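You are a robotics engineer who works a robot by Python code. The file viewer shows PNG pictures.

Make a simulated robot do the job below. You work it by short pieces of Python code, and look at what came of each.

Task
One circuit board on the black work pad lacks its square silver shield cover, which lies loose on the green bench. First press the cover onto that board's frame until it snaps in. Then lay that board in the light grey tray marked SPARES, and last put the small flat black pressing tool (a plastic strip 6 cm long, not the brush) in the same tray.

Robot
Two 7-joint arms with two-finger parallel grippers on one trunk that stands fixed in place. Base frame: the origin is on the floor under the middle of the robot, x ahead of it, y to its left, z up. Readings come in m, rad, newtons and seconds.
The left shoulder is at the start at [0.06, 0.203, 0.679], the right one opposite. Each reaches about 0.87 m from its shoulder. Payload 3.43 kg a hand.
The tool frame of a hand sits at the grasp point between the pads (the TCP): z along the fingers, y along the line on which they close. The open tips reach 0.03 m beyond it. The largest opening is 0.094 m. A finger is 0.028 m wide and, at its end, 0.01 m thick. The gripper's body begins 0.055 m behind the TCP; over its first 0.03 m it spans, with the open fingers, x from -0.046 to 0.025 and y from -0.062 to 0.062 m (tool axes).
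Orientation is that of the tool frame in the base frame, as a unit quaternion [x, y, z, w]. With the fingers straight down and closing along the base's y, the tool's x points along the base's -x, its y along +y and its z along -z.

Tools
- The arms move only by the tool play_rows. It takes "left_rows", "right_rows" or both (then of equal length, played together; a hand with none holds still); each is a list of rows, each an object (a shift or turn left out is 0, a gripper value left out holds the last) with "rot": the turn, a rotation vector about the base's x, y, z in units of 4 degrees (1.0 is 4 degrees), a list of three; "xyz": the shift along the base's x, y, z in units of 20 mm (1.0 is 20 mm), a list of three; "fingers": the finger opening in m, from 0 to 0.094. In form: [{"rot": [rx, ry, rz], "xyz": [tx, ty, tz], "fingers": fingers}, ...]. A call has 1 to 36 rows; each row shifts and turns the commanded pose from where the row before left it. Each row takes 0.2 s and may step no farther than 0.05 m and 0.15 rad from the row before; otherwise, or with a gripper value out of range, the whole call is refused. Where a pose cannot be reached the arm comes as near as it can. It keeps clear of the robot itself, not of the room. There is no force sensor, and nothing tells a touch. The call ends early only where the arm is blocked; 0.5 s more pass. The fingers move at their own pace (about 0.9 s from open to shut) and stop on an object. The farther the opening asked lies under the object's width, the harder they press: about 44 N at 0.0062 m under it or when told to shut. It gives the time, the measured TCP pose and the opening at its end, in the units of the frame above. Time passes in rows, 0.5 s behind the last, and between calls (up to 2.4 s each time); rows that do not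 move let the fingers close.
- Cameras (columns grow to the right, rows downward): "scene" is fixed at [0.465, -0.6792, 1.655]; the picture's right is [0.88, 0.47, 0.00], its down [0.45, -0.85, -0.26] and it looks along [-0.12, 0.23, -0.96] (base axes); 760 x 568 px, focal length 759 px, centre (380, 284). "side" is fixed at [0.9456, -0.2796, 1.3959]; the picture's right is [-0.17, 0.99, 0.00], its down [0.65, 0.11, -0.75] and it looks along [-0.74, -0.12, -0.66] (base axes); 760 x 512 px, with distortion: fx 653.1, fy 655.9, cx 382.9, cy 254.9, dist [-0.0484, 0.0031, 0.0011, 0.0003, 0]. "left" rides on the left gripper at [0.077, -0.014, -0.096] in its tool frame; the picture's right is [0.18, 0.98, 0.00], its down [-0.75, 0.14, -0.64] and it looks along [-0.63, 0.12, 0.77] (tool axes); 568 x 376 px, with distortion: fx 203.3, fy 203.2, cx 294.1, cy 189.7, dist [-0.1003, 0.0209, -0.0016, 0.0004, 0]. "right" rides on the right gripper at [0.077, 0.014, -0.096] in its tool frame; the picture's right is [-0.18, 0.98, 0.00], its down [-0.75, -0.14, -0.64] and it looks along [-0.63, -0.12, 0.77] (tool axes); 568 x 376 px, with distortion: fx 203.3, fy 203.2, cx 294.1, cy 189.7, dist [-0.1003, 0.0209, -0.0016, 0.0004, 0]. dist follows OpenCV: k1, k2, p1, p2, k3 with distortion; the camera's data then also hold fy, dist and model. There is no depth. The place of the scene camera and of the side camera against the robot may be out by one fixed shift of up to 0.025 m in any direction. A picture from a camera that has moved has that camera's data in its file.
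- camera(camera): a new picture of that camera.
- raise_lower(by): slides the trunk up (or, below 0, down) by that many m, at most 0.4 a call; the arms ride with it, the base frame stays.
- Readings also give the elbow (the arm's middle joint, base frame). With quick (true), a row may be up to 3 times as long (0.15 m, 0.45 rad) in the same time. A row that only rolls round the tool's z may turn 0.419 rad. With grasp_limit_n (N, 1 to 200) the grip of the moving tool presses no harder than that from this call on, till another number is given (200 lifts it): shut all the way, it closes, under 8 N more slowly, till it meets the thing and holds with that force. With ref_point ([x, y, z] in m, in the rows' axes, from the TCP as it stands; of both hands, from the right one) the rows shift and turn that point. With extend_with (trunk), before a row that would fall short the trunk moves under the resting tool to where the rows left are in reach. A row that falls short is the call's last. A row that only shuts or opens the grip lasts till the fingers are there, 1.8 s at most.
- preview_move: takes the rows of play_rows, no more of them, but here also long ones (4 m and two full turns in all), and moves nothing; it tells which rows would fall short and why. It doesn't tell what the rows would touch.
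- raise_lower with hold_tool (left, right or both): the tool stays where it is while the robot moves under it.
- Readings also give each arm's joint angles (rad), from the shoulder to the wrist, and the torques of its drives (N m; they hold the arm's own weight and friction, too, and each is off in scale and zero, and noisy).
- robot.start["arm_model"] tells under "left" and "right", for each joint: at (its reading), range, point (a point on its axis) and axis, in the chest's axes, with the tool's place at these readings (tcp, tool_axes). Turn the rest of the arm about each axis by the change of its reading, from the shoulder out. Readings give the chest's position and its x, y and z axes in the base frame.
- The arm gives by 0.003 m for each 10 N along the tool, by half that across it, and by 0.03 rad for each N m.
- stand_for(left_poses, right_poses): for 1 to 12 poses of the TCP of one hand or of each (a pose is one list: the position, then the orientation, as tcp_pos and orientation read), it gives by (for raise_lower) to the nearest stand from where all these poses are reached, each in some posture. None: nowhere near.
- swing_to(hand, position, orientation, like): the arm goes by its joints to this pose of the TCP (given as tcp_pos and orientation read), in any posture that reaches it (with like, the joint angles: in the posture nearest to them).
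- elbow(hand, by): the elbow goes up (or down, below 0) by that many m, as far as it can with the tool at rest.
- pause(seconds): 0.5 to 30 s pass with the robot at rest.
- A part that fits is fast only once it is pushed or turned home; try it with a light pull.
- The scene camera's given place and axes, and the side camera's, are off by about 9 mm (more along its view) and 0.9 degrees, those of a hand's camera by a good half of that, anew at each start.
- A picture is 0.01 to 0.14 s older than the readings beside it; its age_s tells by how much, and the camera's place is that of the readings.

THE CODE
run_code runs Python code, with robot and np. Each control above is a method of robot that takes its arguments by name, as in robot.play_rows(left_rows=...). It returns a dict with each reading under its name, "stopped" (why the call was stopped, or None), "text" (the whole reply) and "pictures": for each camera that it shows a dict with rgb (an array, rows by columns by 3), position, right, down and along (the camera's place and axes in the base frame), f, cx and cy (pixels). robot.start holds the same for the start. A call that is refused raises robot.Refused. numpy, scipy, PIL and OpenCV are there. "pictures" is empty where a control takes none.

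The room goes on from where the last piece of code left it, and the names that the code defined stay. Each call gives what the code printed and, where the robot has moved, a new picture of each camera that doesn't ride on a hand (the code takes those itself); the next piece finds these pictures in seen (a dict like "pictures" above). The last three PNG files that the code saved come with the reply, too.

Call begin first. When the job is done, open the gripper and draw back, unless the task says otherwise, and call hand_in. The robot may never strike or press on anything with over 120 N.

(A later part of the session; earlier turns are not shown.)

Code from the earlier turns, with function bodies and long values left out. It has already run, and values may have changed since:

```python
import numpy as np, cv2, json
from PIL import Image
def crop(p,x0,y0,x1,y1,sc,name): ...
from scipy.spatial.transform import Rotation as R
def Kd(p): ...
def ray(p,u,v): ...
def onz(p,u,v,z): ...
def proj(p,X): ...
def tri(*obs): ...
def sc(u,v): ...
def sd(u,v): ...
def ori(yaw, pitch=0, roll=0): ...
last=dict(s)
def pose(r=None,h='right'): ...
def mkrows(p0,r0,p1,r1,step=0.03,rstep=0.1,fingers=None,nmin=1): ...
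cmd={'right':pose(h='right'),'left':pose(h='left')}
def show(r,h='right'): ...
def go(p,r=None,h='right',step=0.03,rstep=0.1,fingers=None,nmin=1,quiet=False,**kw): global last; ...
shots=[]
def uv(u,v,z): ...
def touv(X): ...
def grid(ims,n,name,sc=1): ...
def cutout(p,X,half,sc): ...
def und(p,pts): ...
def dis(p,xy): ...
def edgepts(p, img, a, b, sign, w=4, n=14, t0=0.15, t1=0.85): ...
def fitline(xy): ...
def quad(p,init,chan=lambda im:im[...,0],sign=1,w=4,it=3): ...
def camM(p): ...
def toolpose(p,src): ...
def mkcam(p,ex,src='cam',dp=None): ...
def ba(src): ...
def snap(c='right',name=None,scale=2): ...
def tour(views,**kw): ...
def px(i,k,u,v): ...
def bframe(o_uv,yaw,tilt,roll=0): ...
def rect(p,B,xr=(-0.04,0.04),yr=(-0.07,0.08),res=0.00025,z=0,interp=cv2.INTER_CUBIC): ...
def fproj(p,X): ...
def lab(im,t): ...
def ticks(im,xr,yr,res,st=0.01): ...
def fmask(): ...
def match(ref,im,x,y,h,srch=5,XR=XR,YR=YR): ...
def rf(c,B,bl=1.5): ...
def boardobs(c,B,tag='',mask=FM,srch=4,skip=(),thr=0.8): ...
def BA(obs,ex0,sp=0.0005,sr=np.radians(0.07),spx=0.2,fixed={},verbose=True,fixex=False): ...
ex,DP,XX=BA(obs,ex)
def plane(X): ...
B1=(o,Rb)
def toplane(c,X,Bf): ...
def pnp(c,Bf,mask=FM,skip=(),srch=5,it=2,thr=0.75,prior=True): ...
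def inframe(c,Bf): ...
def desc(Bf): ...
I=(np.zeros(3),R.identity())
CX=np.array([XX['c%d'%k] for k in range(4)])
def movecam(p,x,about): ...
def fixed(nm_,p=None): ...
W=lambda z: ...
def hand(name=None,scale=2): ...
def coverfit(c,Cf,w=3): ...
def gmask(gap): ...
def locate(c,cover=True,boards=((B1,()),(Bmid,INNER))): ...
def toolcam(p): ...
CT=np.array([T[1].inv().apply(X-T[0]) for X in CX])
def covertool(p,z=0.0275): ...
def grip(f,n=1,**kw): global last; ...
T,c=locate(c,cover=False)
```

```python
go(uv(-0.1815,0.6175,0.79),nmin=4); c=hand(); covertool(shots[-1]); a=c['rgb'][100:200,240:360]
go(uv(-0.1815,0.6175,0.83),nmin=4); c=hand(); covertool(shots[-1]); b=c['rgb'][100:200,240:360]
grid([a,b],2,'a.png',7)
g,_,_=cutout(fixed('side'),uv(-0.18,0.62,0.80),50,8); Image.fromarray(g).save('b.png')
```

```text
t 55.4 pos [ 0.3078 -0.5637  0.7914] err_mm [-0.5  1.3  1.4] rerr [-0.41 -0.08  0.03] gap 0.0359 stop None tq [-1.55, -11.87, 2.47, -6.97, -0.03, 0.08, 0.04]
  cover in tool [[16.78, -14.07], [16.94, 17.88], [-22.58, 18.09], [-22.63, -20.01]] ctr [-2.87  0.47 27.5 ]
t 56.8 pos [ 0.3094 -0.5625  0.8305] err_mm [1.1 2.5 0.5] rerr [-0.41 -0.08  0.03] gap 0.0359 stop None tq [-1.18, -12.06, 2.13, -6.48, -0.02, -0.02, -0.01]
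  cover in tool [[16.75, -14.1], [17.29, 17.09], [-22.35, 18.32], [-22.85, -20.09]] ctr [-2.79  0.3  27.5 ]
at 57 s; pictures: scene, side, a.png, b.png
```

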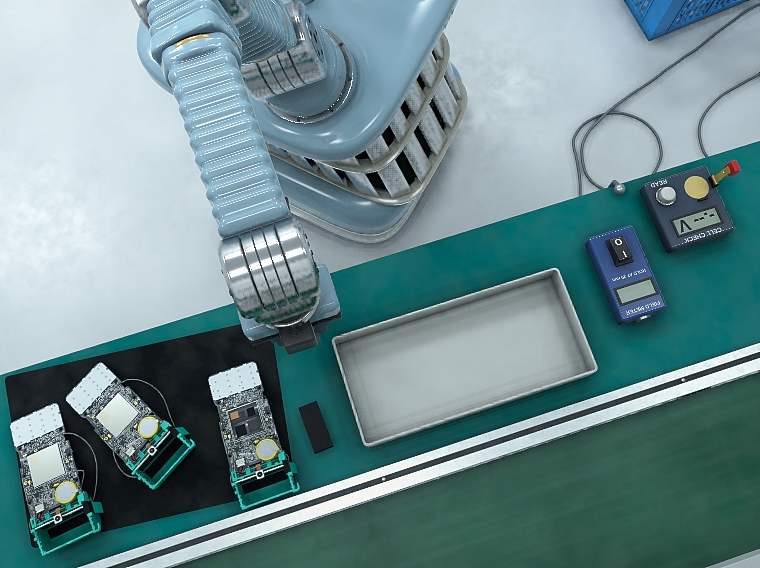

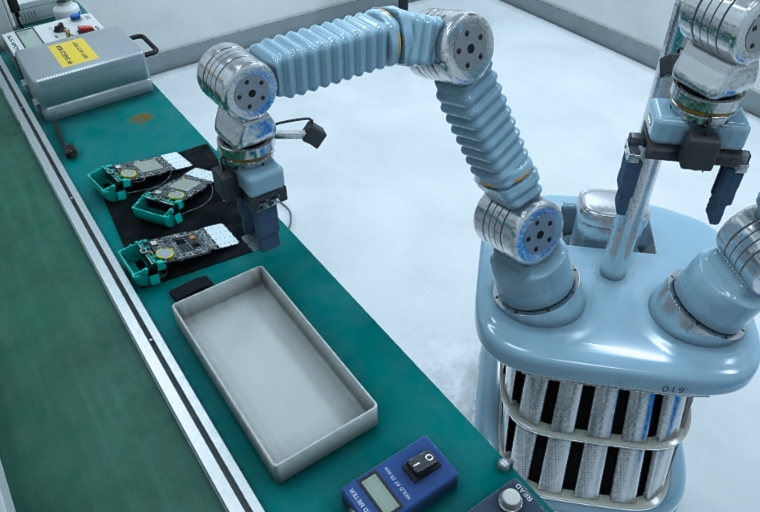

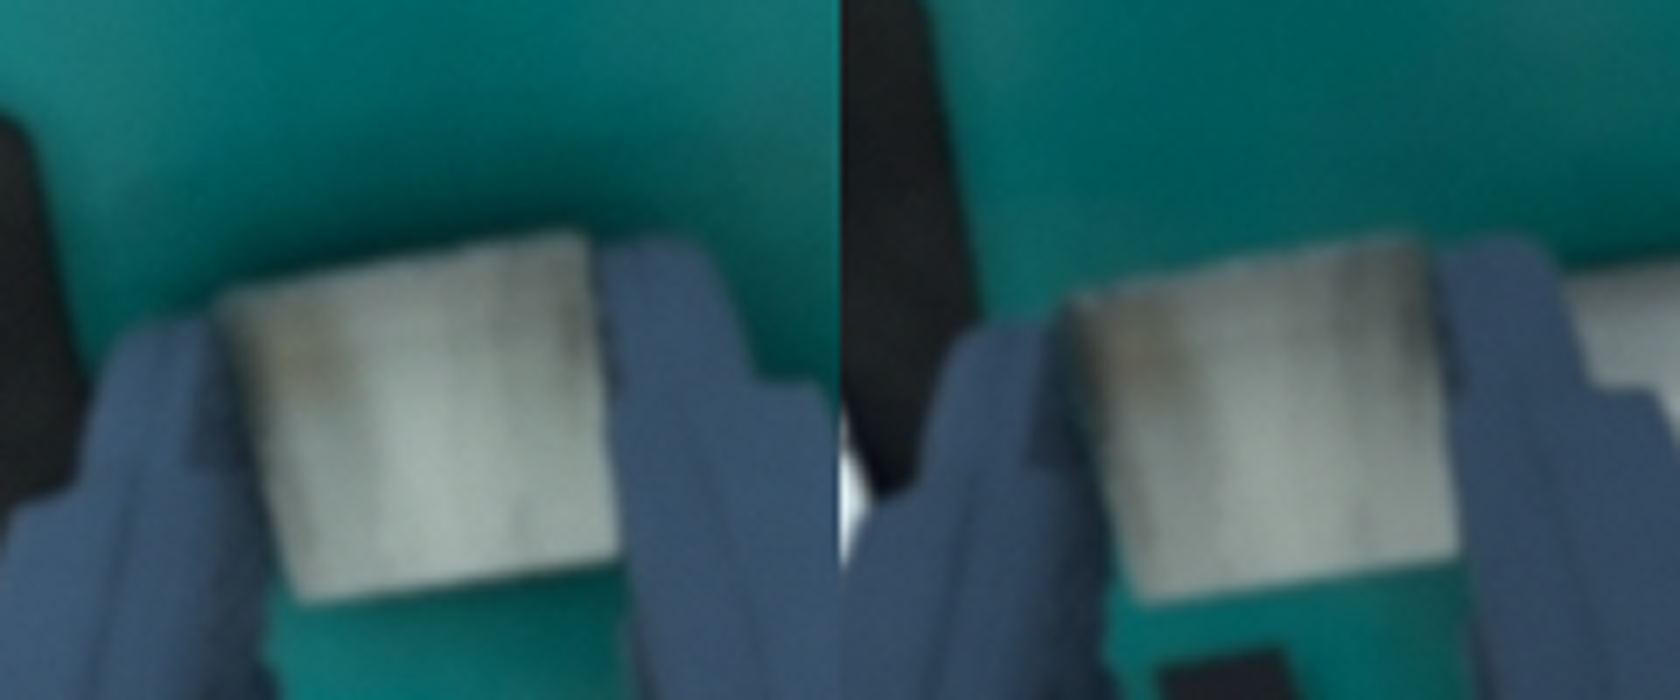

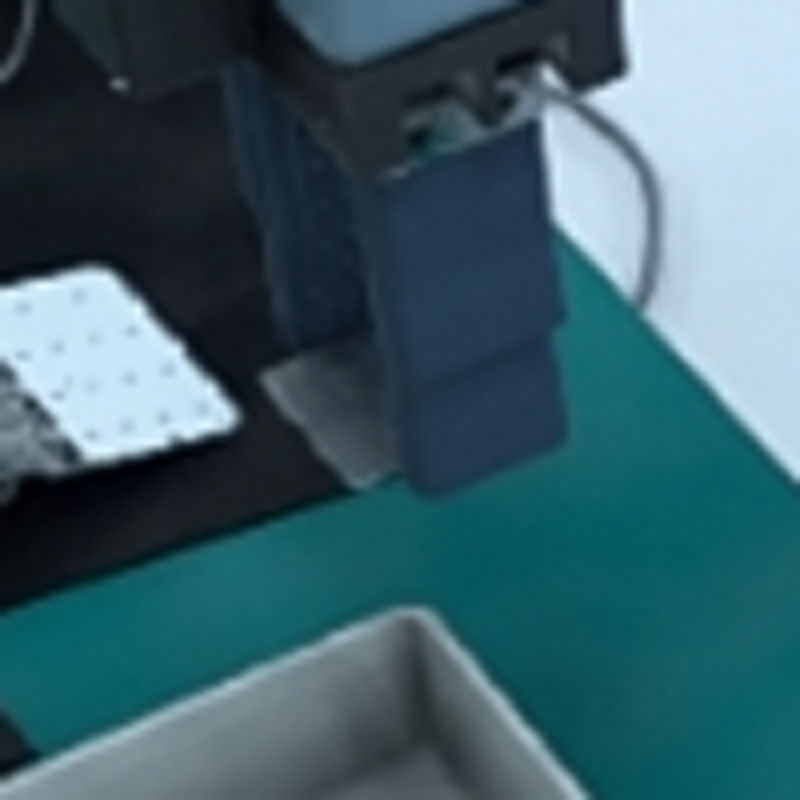

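```python
Rt=R.from_matrix(np.array([[0,1,0],[1,0,0],[0,0,-1.]]).T)
COFF=np.array([-0.0029,-0.00015,0.0275]); SEAT=np.array([0.00025,0.0001,0.002])
def target(h,dx=0,dy=0,Bf=None,off=COFF,yaw=0.3):
    Bf=Bf or B1
    r=Bf[1]*R.from_euler('z',yaw,degrees=True)*Rt
    return Bf[0]+Bf[1].apply(SEAT+[dx,dy,h])-r.apply(off),r
def rel(T,off=COFF,Bf=None):
    Bf=Bf or B1
    x=Bf[1].inv().apply(T[0]+T[1].apply(off)-Bf[0])-SEAT
    a=np.degrees((Bf[1].inv()*T[1]*(R.from_euler('z',0.3,degrees=True)*Rt).inv()).as_rotvec())
    print('  REL mm',(x*1000).round(2),'deg',a.round(2)); return x,a
_gm=gmask
def gmask(gap):
    m=_gm(gap)
    if holding:
        ct=toolcam(shots[-1]); pts=np.array([[x,y,z] for x in(-.024,.018) for y in(-.02,.02) for z in(.026,.031)])
        cv2.fillConvexPoly(m,cv2.convexHull(fproj(ct,pts).round().astype(np.int32)),1)
    return m
holding=True
p_,r_=target(0.035); print(touv(p_))
print(robot.preview_move(right_rows=mkrows(*cmd['right'],p_,r_))['text'])
go(p_,r_,step=0.02,rstep=0.05); T,c=locate(hand('a.png',3),cover=False); rel(T)
go(*target(0.015),nmin=4); T,c=locate(hand('b.png',3),cover=False); rel(T); covertool(shots[-1])
```

```text
[-0.2705  0.6787  0.8309]
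every row is in reach
t 58.4 pos [ 0.2885 -0.6716  0.8319] err_mm [-0.2 -0.4  1. ] rerr [ 0.06  0.01 -0.12] gap 0.0359 stop None tq [-1.67, -15.04, 2.0, -6.79, -0.04, -0.26, 0.04]
  cmd [-270.5  678.7  830.9] read [-270.2  678.5  832.3] vis [-270.3  678.8  832.4] rot [ 0.06  0.01 -0.17] n 41 tq [-1.67, -15.04, 2.0, -6.79] gap 0.0359
  REL mm [ 0.19 -0.35 36.45] deg [ 0.06  0.02 -0.16]
t 59.6 pos [ 0.292  -0.6719  0.8109] err_mm [ 0.3  2.1 -0.4] rerr [-0.04  0.03 -0.28] gap 0.0359 stop None tq [-1.61, -15.25, 1.79, -6.77, 0.03, -0.22, 0.03]
  cmd [-270.3  682.8  811.3] read [-267.8  681.2  812.1] vis [-268.5  681.3  812. ] rot [-0.02 -0.03 -0.23] n 30 tq [-1.61, -15.25, 1.79, -6.77] gap 0.0359
  REL mm [ 1.84  1.31 15.99] deg [-0.02  0.08 -0.22]
  cover in tool [[16.99, -13.81], [17.33, 17.69], [-21.73, 18.3], [-22.71, -20.42]] ctr [-2.53  0.44 27.5 ]
at 60 s; pictures: scene, side, a.png, b.png
```

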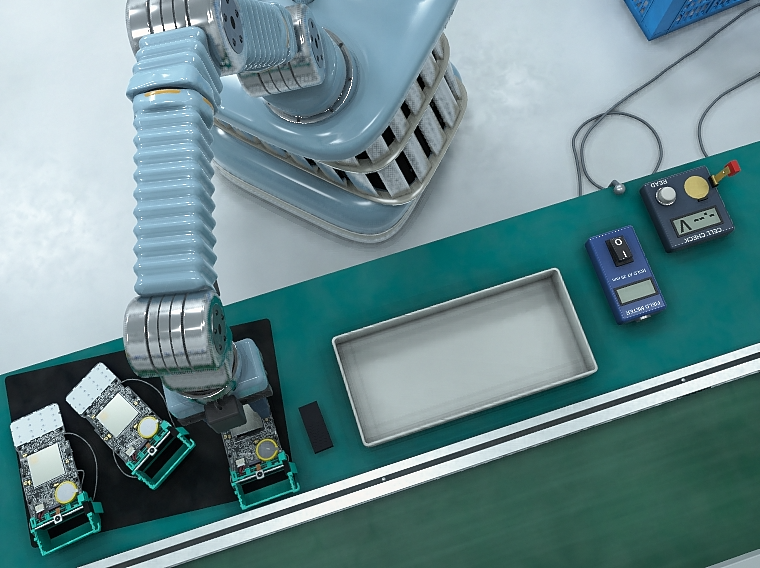

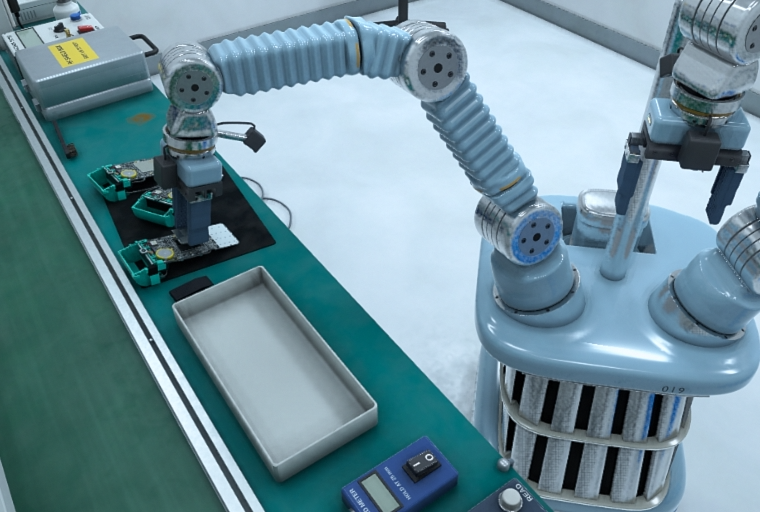

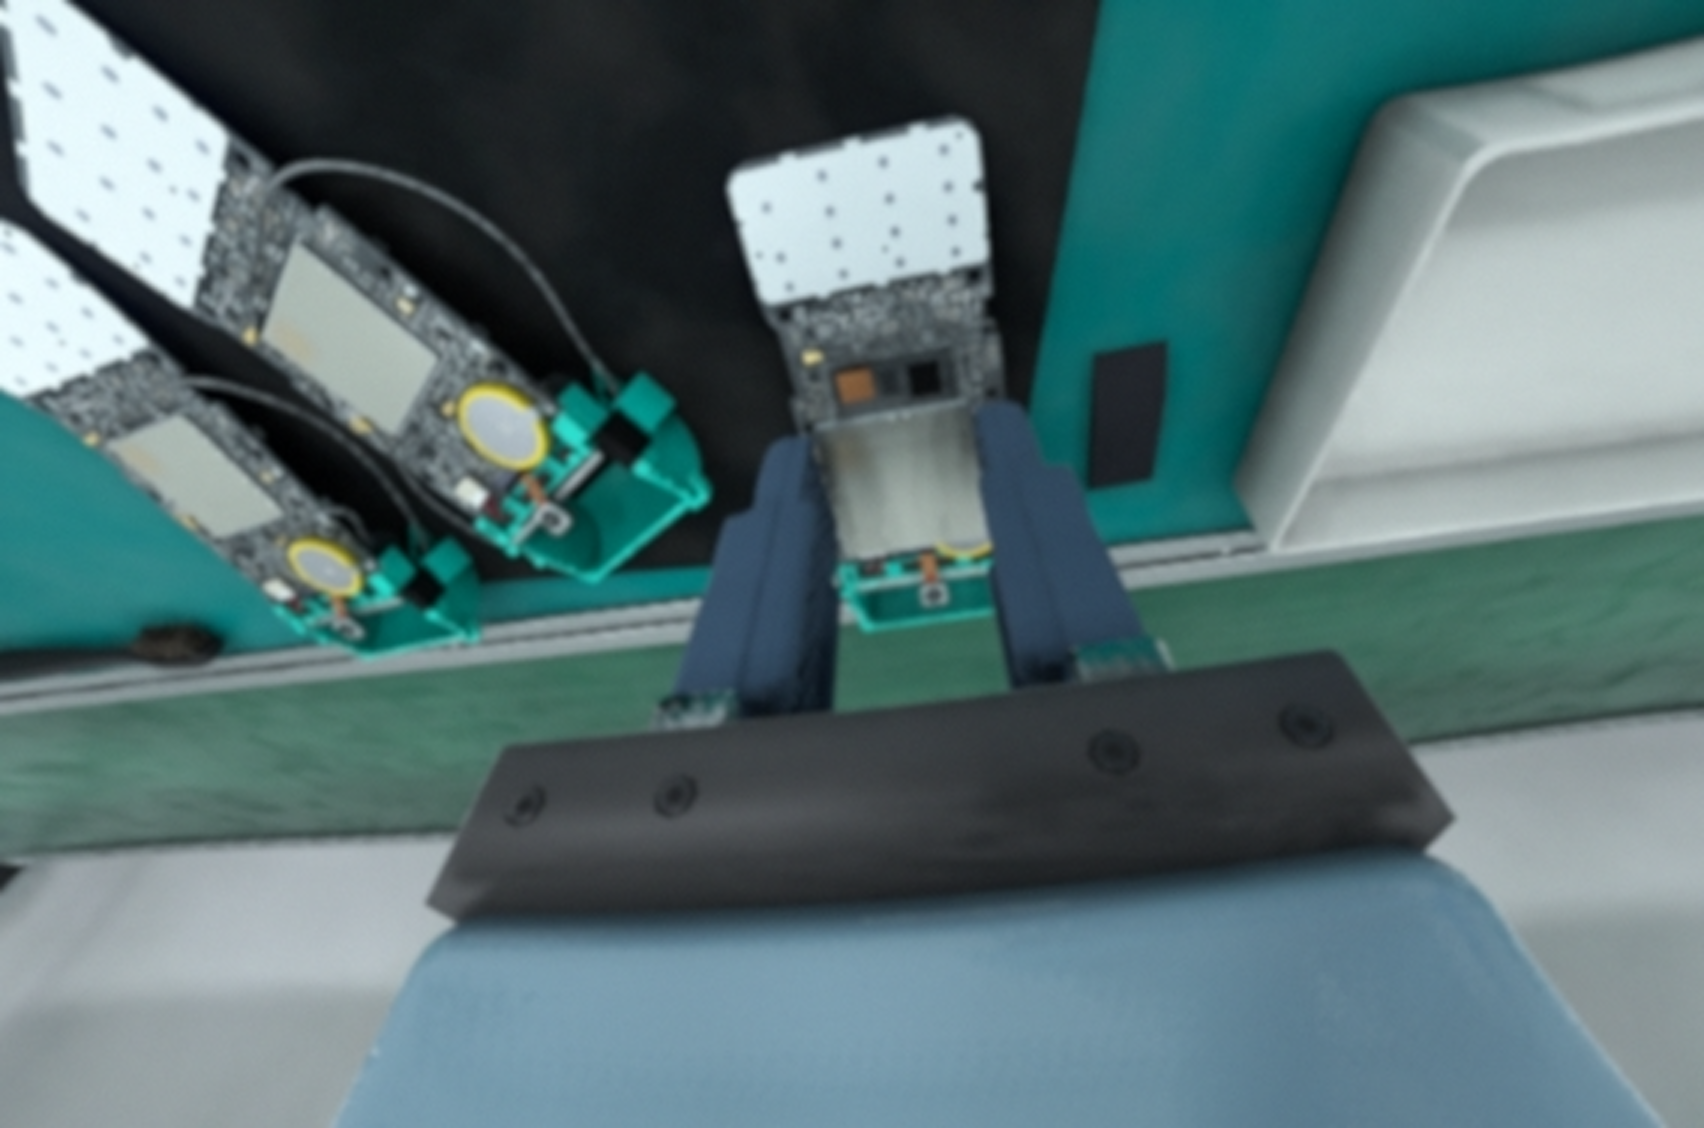

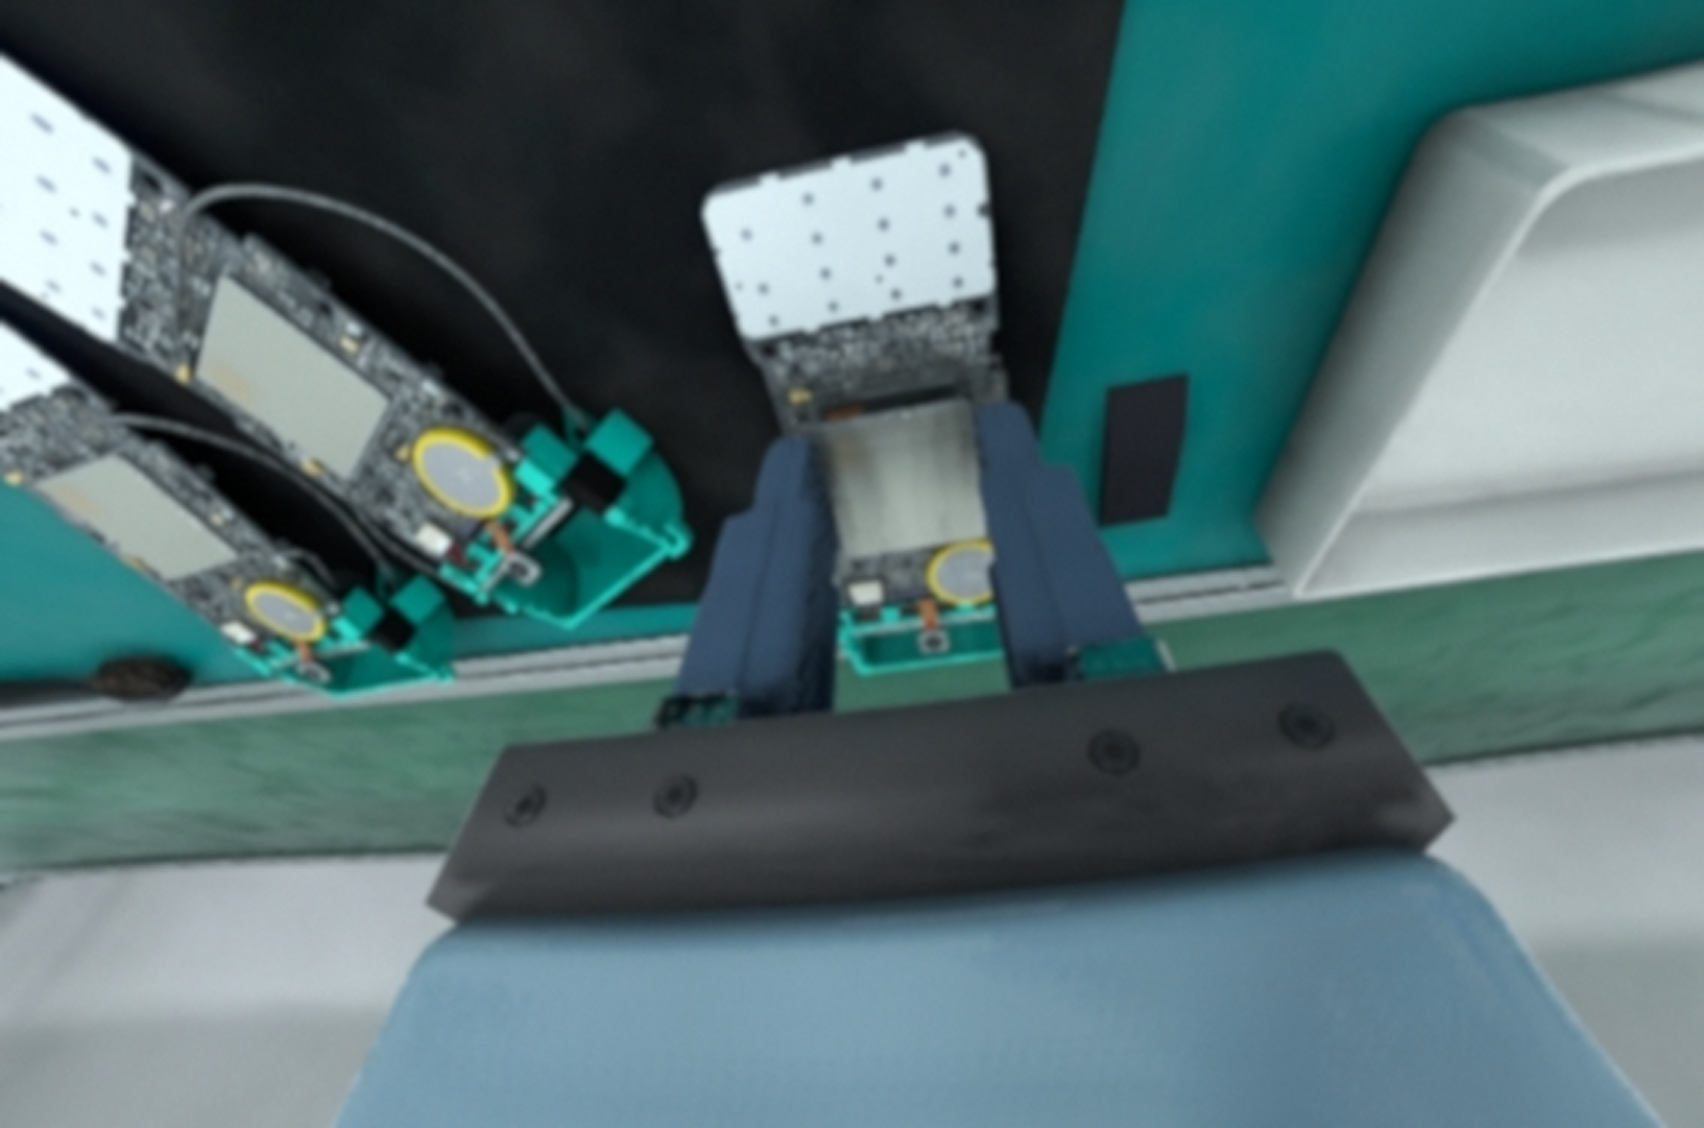

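```python
dxy=np.array([-0.0017,-0.0012]); yw=0.5
def stepto(h,gain=0.7,nmin=2):
    global dxy,T,c
    go(*target(h,*dxy,yaw=yw),nmin=nmin,quiet=True); T,c=locate(hand(),cover=False); x,a=rel(T); dxy=dxy-gain*x[:2]; return x,a
for h in (0.009,0.006,0.005,0.004): stepto(h)
print(dxy)
crop(c,220,40,380,220,6,'a.png')
g,_,_=cutout(fixed('side'),B1[0],45,10); Image.fromarray(g).save('b.png')
xr=(-.04,.04);yr=(-.05,.04)
grid([ticks(rect(inframe(k,B1),I,xr,yr,res=0.000125,z=0.002+rel(T)[0][2]),xr,yr,0.000125) for k in (c,fixed('scene'),fixed('side'))],3,'c.png')
```

```text
cmd [-272.   685.2  805.7] read [-270.5  682.6  807.7] vis [-270.4  683.6  807. ] rot [ 0.12 -0.02 -0.45] n 26 tq [-1.17, -15.32, 1.48, -6.74] gap 0.0359
  REL mm [-0.2   0.18 10.6 ] deg [ 0.12  0.11 -0.24]
  cmd [-271.8  686.   802.8] read [-269.8  685.2  804.2] vis [-270.2  685.1  803.3] rot [-0.04 -0.03 -0.38] n 24 tq [-1.35, -15.3, 1.63, -6.83] gap 0.0359
  REL mm [-0.02 -0.61  6.69] deg [-0.04  0.11 -0.17]
  cmd [-271.8  685.8  801.7] read [-269.   683.6  801.3] vis [-269.3  683.7  801.3] rot [-0.02 -0.04 -0.35] n 24 tq [-1.27, -15.38, 1.54, -7.16] gap 0.0359
  REL mm [0.96 1.09 5.  ] deg [-0.02  0.11 -0.13]
  cmd [-272.4  686.7  800.9] read [-268.7  684.8  802.3] vis [-269.4  684.8  801.5] rot [-0.06  0.01 -0.34] n 23 tq [-1.27, -14.66, 1.83, -7.29] gap 0.0359
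  REL mm [ 0.84 -0.06  5.03] deg [-0.06  0.06 -0.13]
[-0.0028 -0.0016]
  REL mm [ 0.84 -0.06  5.03] deg [-0.06  0.06 -0.13]
  REL mm [ 0.84 -0.06  5.03] deg [-0.06  0.06 -0.13]
  REL mm [ 0.84 -0.06  5.03] deg [-0.06  0.06 -0.13]
at 62 s; pictures: scene, side, a.png, b.png, c.png
```

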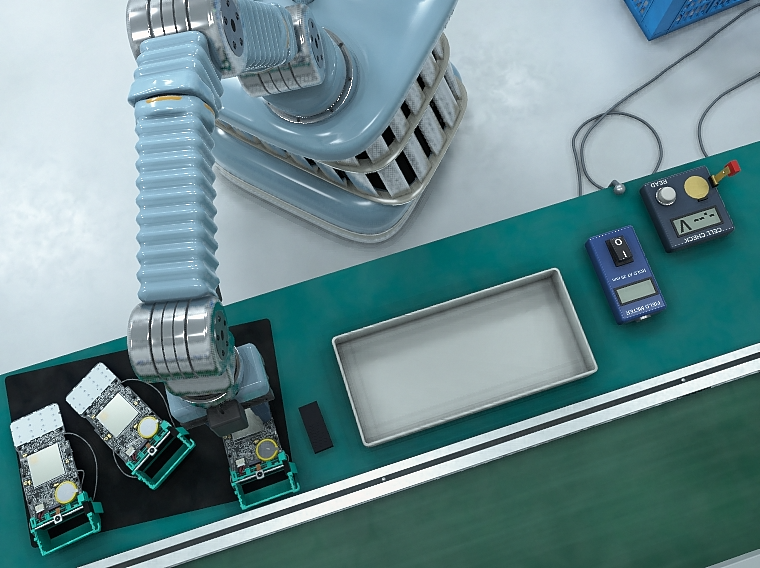

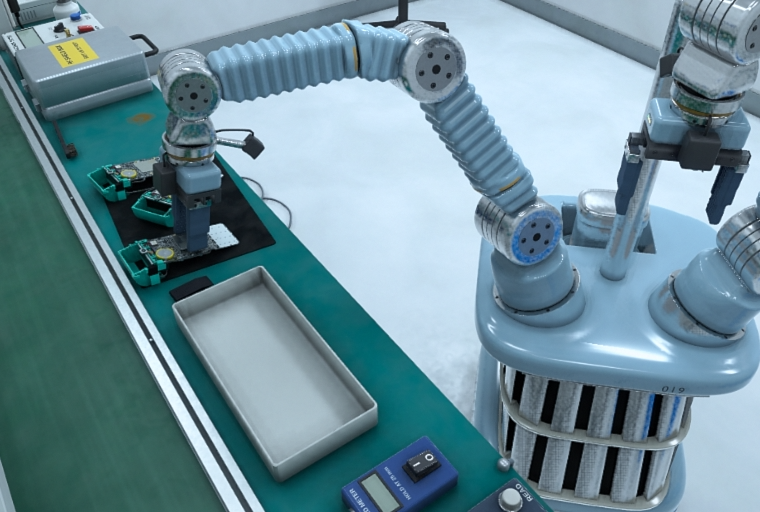

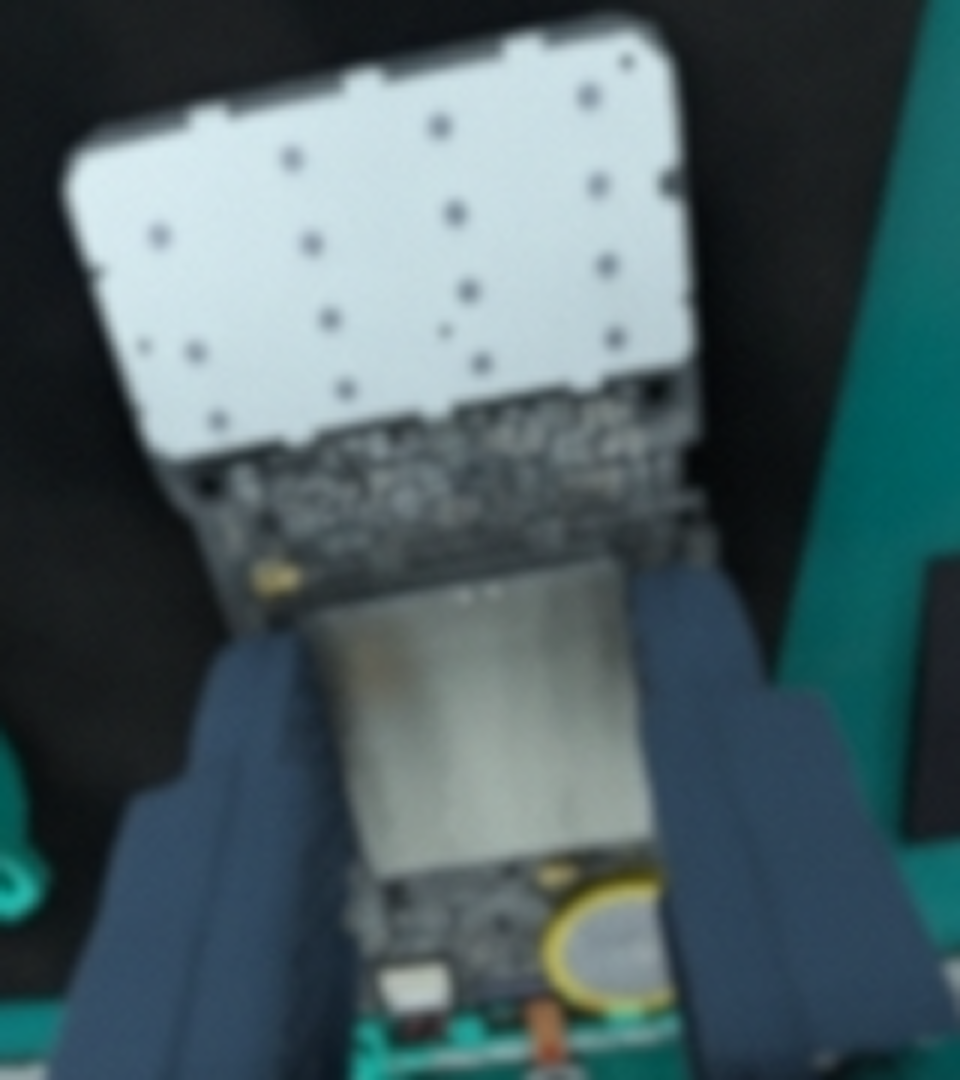

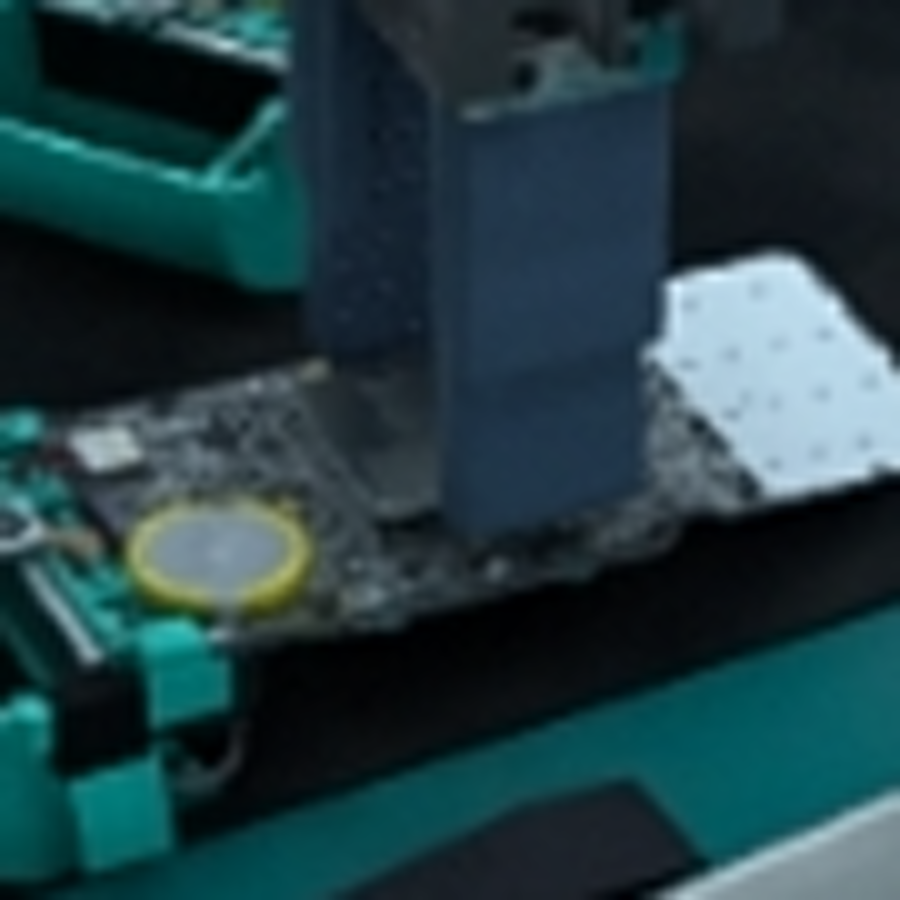

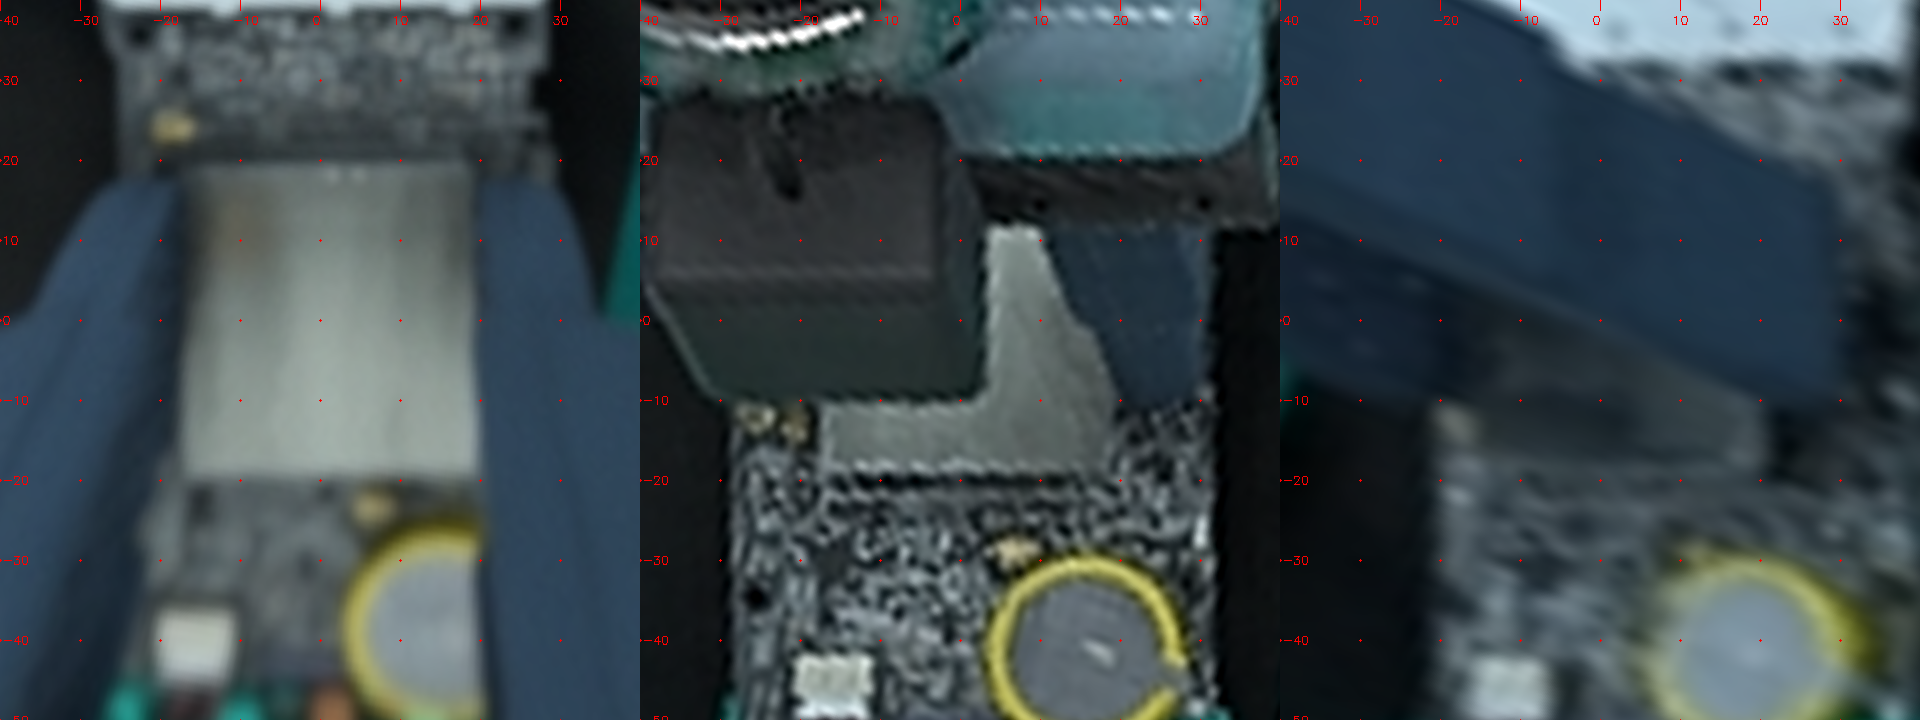

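```python
for h in (0.003,0.0025,0.002,0.0015):
    x,a=stepto(h,gain=0.5)
    if x[2]<0.003 and np.abs(x[:2]).max()>0.0006: break
print(dxy)
```

```text
cmd [-273.   686.9  799.9] read [-271.5  686.3  801.5] vis [-271.6  686.   800.9] rot [-0.01 -0.   -0.35] n 24 tq [-1.13, -14.85, 1.58, -7.2] gap 0.0359
  REL mm [-1.42 -0.96  4.16] deg [-0.01  0.07 -0.14]
  cmd [-272.3  686.5  799.3] read [-270.6  684.1  801. ] vis [-270.6  684.4  800.4] rot [-0.05 -0.02 -0.36] n 24 tq [-1.56, -15.29, 1.89, -6.91] gap 0.0359
  REL mm [-0.41  0.65  4.01] deg [-0.05  0.09 -0.14]
  cmd [-272.1  686.9  798.9] read [-270.2  684.3  801.1] vis [-270.2  684.4  800.6] rot [-0.05  0.02 -0.34] n 24 tq [-1.23, -14.59, 1.64, -7.18] gap 0.0359
  REL mm [0.04 0.55 4.19] deg [-0.05  0.05 -0.14]
  cmd [-272.1  687.3  798.4] read [-271.1  684.2  800. ] vis [-270.9  684.3  799.5] rot [ 0.07  0.01 -0.35] n 24 tq [-1.29, -15.16, 1.68, -7.01] gap 0.0359
  REL mm [-0.63  0.94  3.13] deg [ 0.07  0.06 -0.14]
[-0.0016 -0.0022]
at 65 s; pictures: scene, side
```

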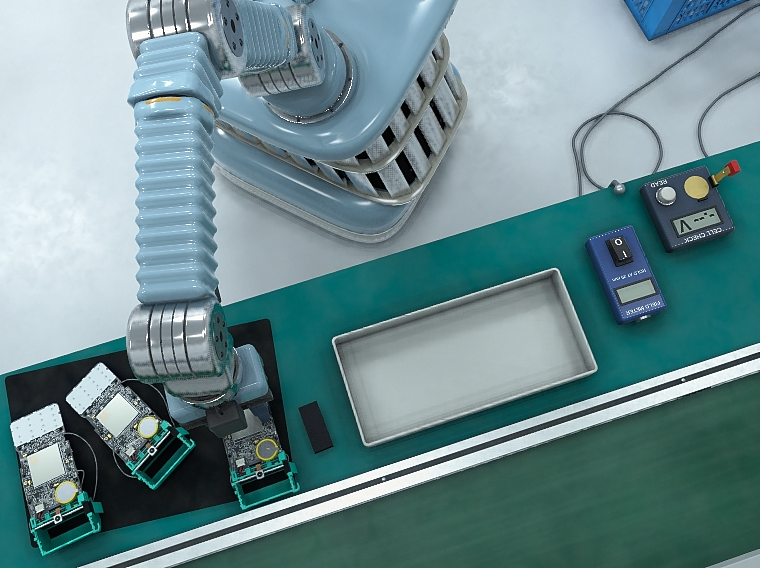

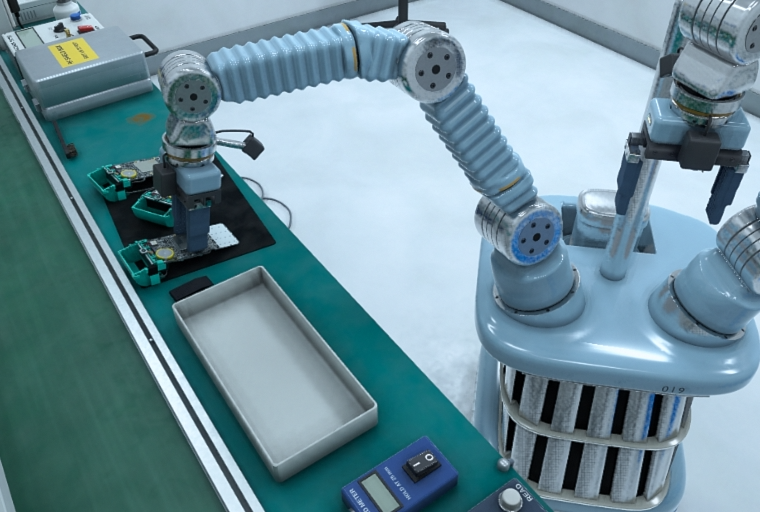

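```python
dxy=np.array([-0.0018,-0.0022])
for h in (0.001,0.0005,0.0,-0.0005):
    x,a=stepto(h,gain=0.4)
    if x[2]<0.0026 and np.abs(x[:2]).max()>0.0006: break
print(dxy)
```

```text
cmd [-272.   687.8  798. ] read [-271.4  685.5  800.2] vis [-270.9  685.5  799.6] rot [-0.09 -0.   -0.37] n 24 tq [-1.25, -15.36, 1.61, -6.84] gap 0.0359
  REL mm [-0.71 -0.26  3.  ] deg [-0.09  0.08 -0.16]
  cmd [-271.7  687.8  797.5] read [-269.1  685.7  799.3] vis [-269.6  685.9  798.5] rot [-0.06 -0.02 -0.36] n 23 tq [-1.56, -14.85, 1.68, -7.05] gap 0.0359
  REL mm [ 0.57 -0.46  1.88] deg [-0.06  0.09 -0.15]
  cmd [-271.9  687.8  797. ] read [-269.8  684.9  797.8] vis [-270.2  685.7  797.1] rot [-0.03  0.04 -0.38] n 24 tq [-0.19, -15.14, 1.03, -6.58] gap 0.0359
  REL mm [0.01 0.07 0.47] deg [-0.04  0.04 -0.18]
  cmd [-271.9  687.9  796.5] read [-270.6  686.6  797.6] vis [-269.9  686.3  797.4] rot [-0.   -0.05 -0.48] n 24 tq [-1.46, -14.13, 1.63, -7.33] gap 0.0359
  REL mm [ 0.22 -0.64  0.62] deg [-0.    0.15 -0.26]
[-0.0018 -0.0017]
at 67 s; pictures: scene, side
```

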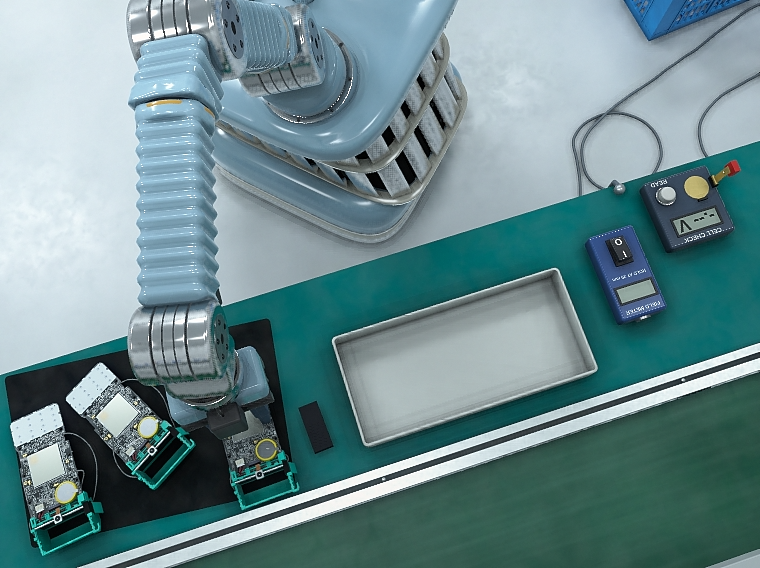

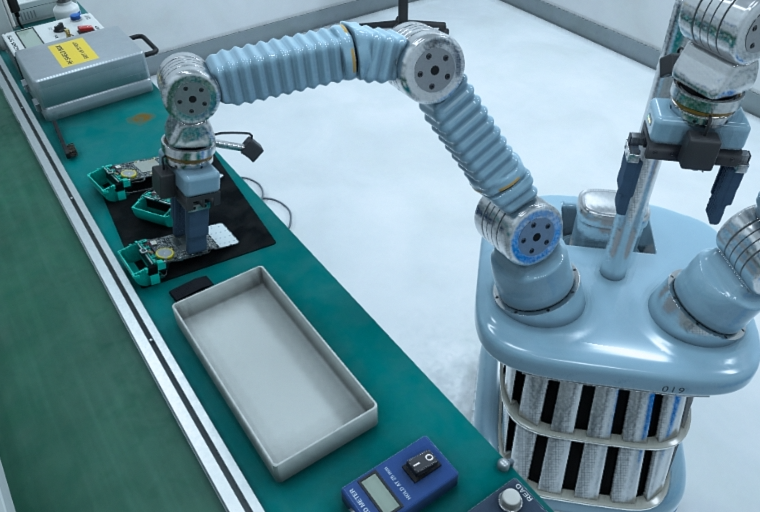

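```python
covertool(shots[-1])
for h in (-0.0012,-0.002):
    x,a=stepto(h,gain=0.3); covertool(shots[-1])
crop(c,220,40,380,220,6,'a.png')
xr=(-.04,.04);yr=(-.05,.04)
grid([ticks(rect(inframe(k,B1),I,xr,yr,res=0.000125,z=0.0025),xr,yr,0.000125) for k in (c,fixed('scene'),fixed('side'))],3,'c.png')
```

```text
cover in tool [[16.57, -13.79], [16.84, 17.45], [-22.44, 18.43], [-22.2, -20.53]] ctr [-2.81  0.39 27.5 ]
  cmd [-272.   687.8  795.8] read [-270.4  685.7  797.8] vis [-269.7  685.4  797.2] rot [-0.08 -0.09 -0.38] n 22 tq [-1.79, -13.13, 2.01, -6.79] gap 0.0359
  REL mm [0.4  0.28 0.65] deg [-0.08  0.17 -0.16]
  cover in tool [[16.36, -13.84], [16.39, 17.55], [-22.28, 18.36], [-22.55, -20.51]] ctr [-3.02  0.39 27.5 ]
  cmd [-272.1  688.   795. ] read [-270.4  685.8  797.7] vis [-269.7  685.4  797.1] rot [-0.03 -0.1  -0.38] n 21 tq [-1.72, -13.39, 2.08, -6.43] gap 0.0359
  REL mm [0.4  0.27 0.58] deg [-0.03  0.17 -0.15]
  cover in tool [[16.26, -13.95], [16.44, 17.49], [-22.2, 18.4], [-22.61, -20.47]] ctr [-3.03  0.37 27.5 ]
at 68 s; pictures: scene, side, a.png, c.png
```

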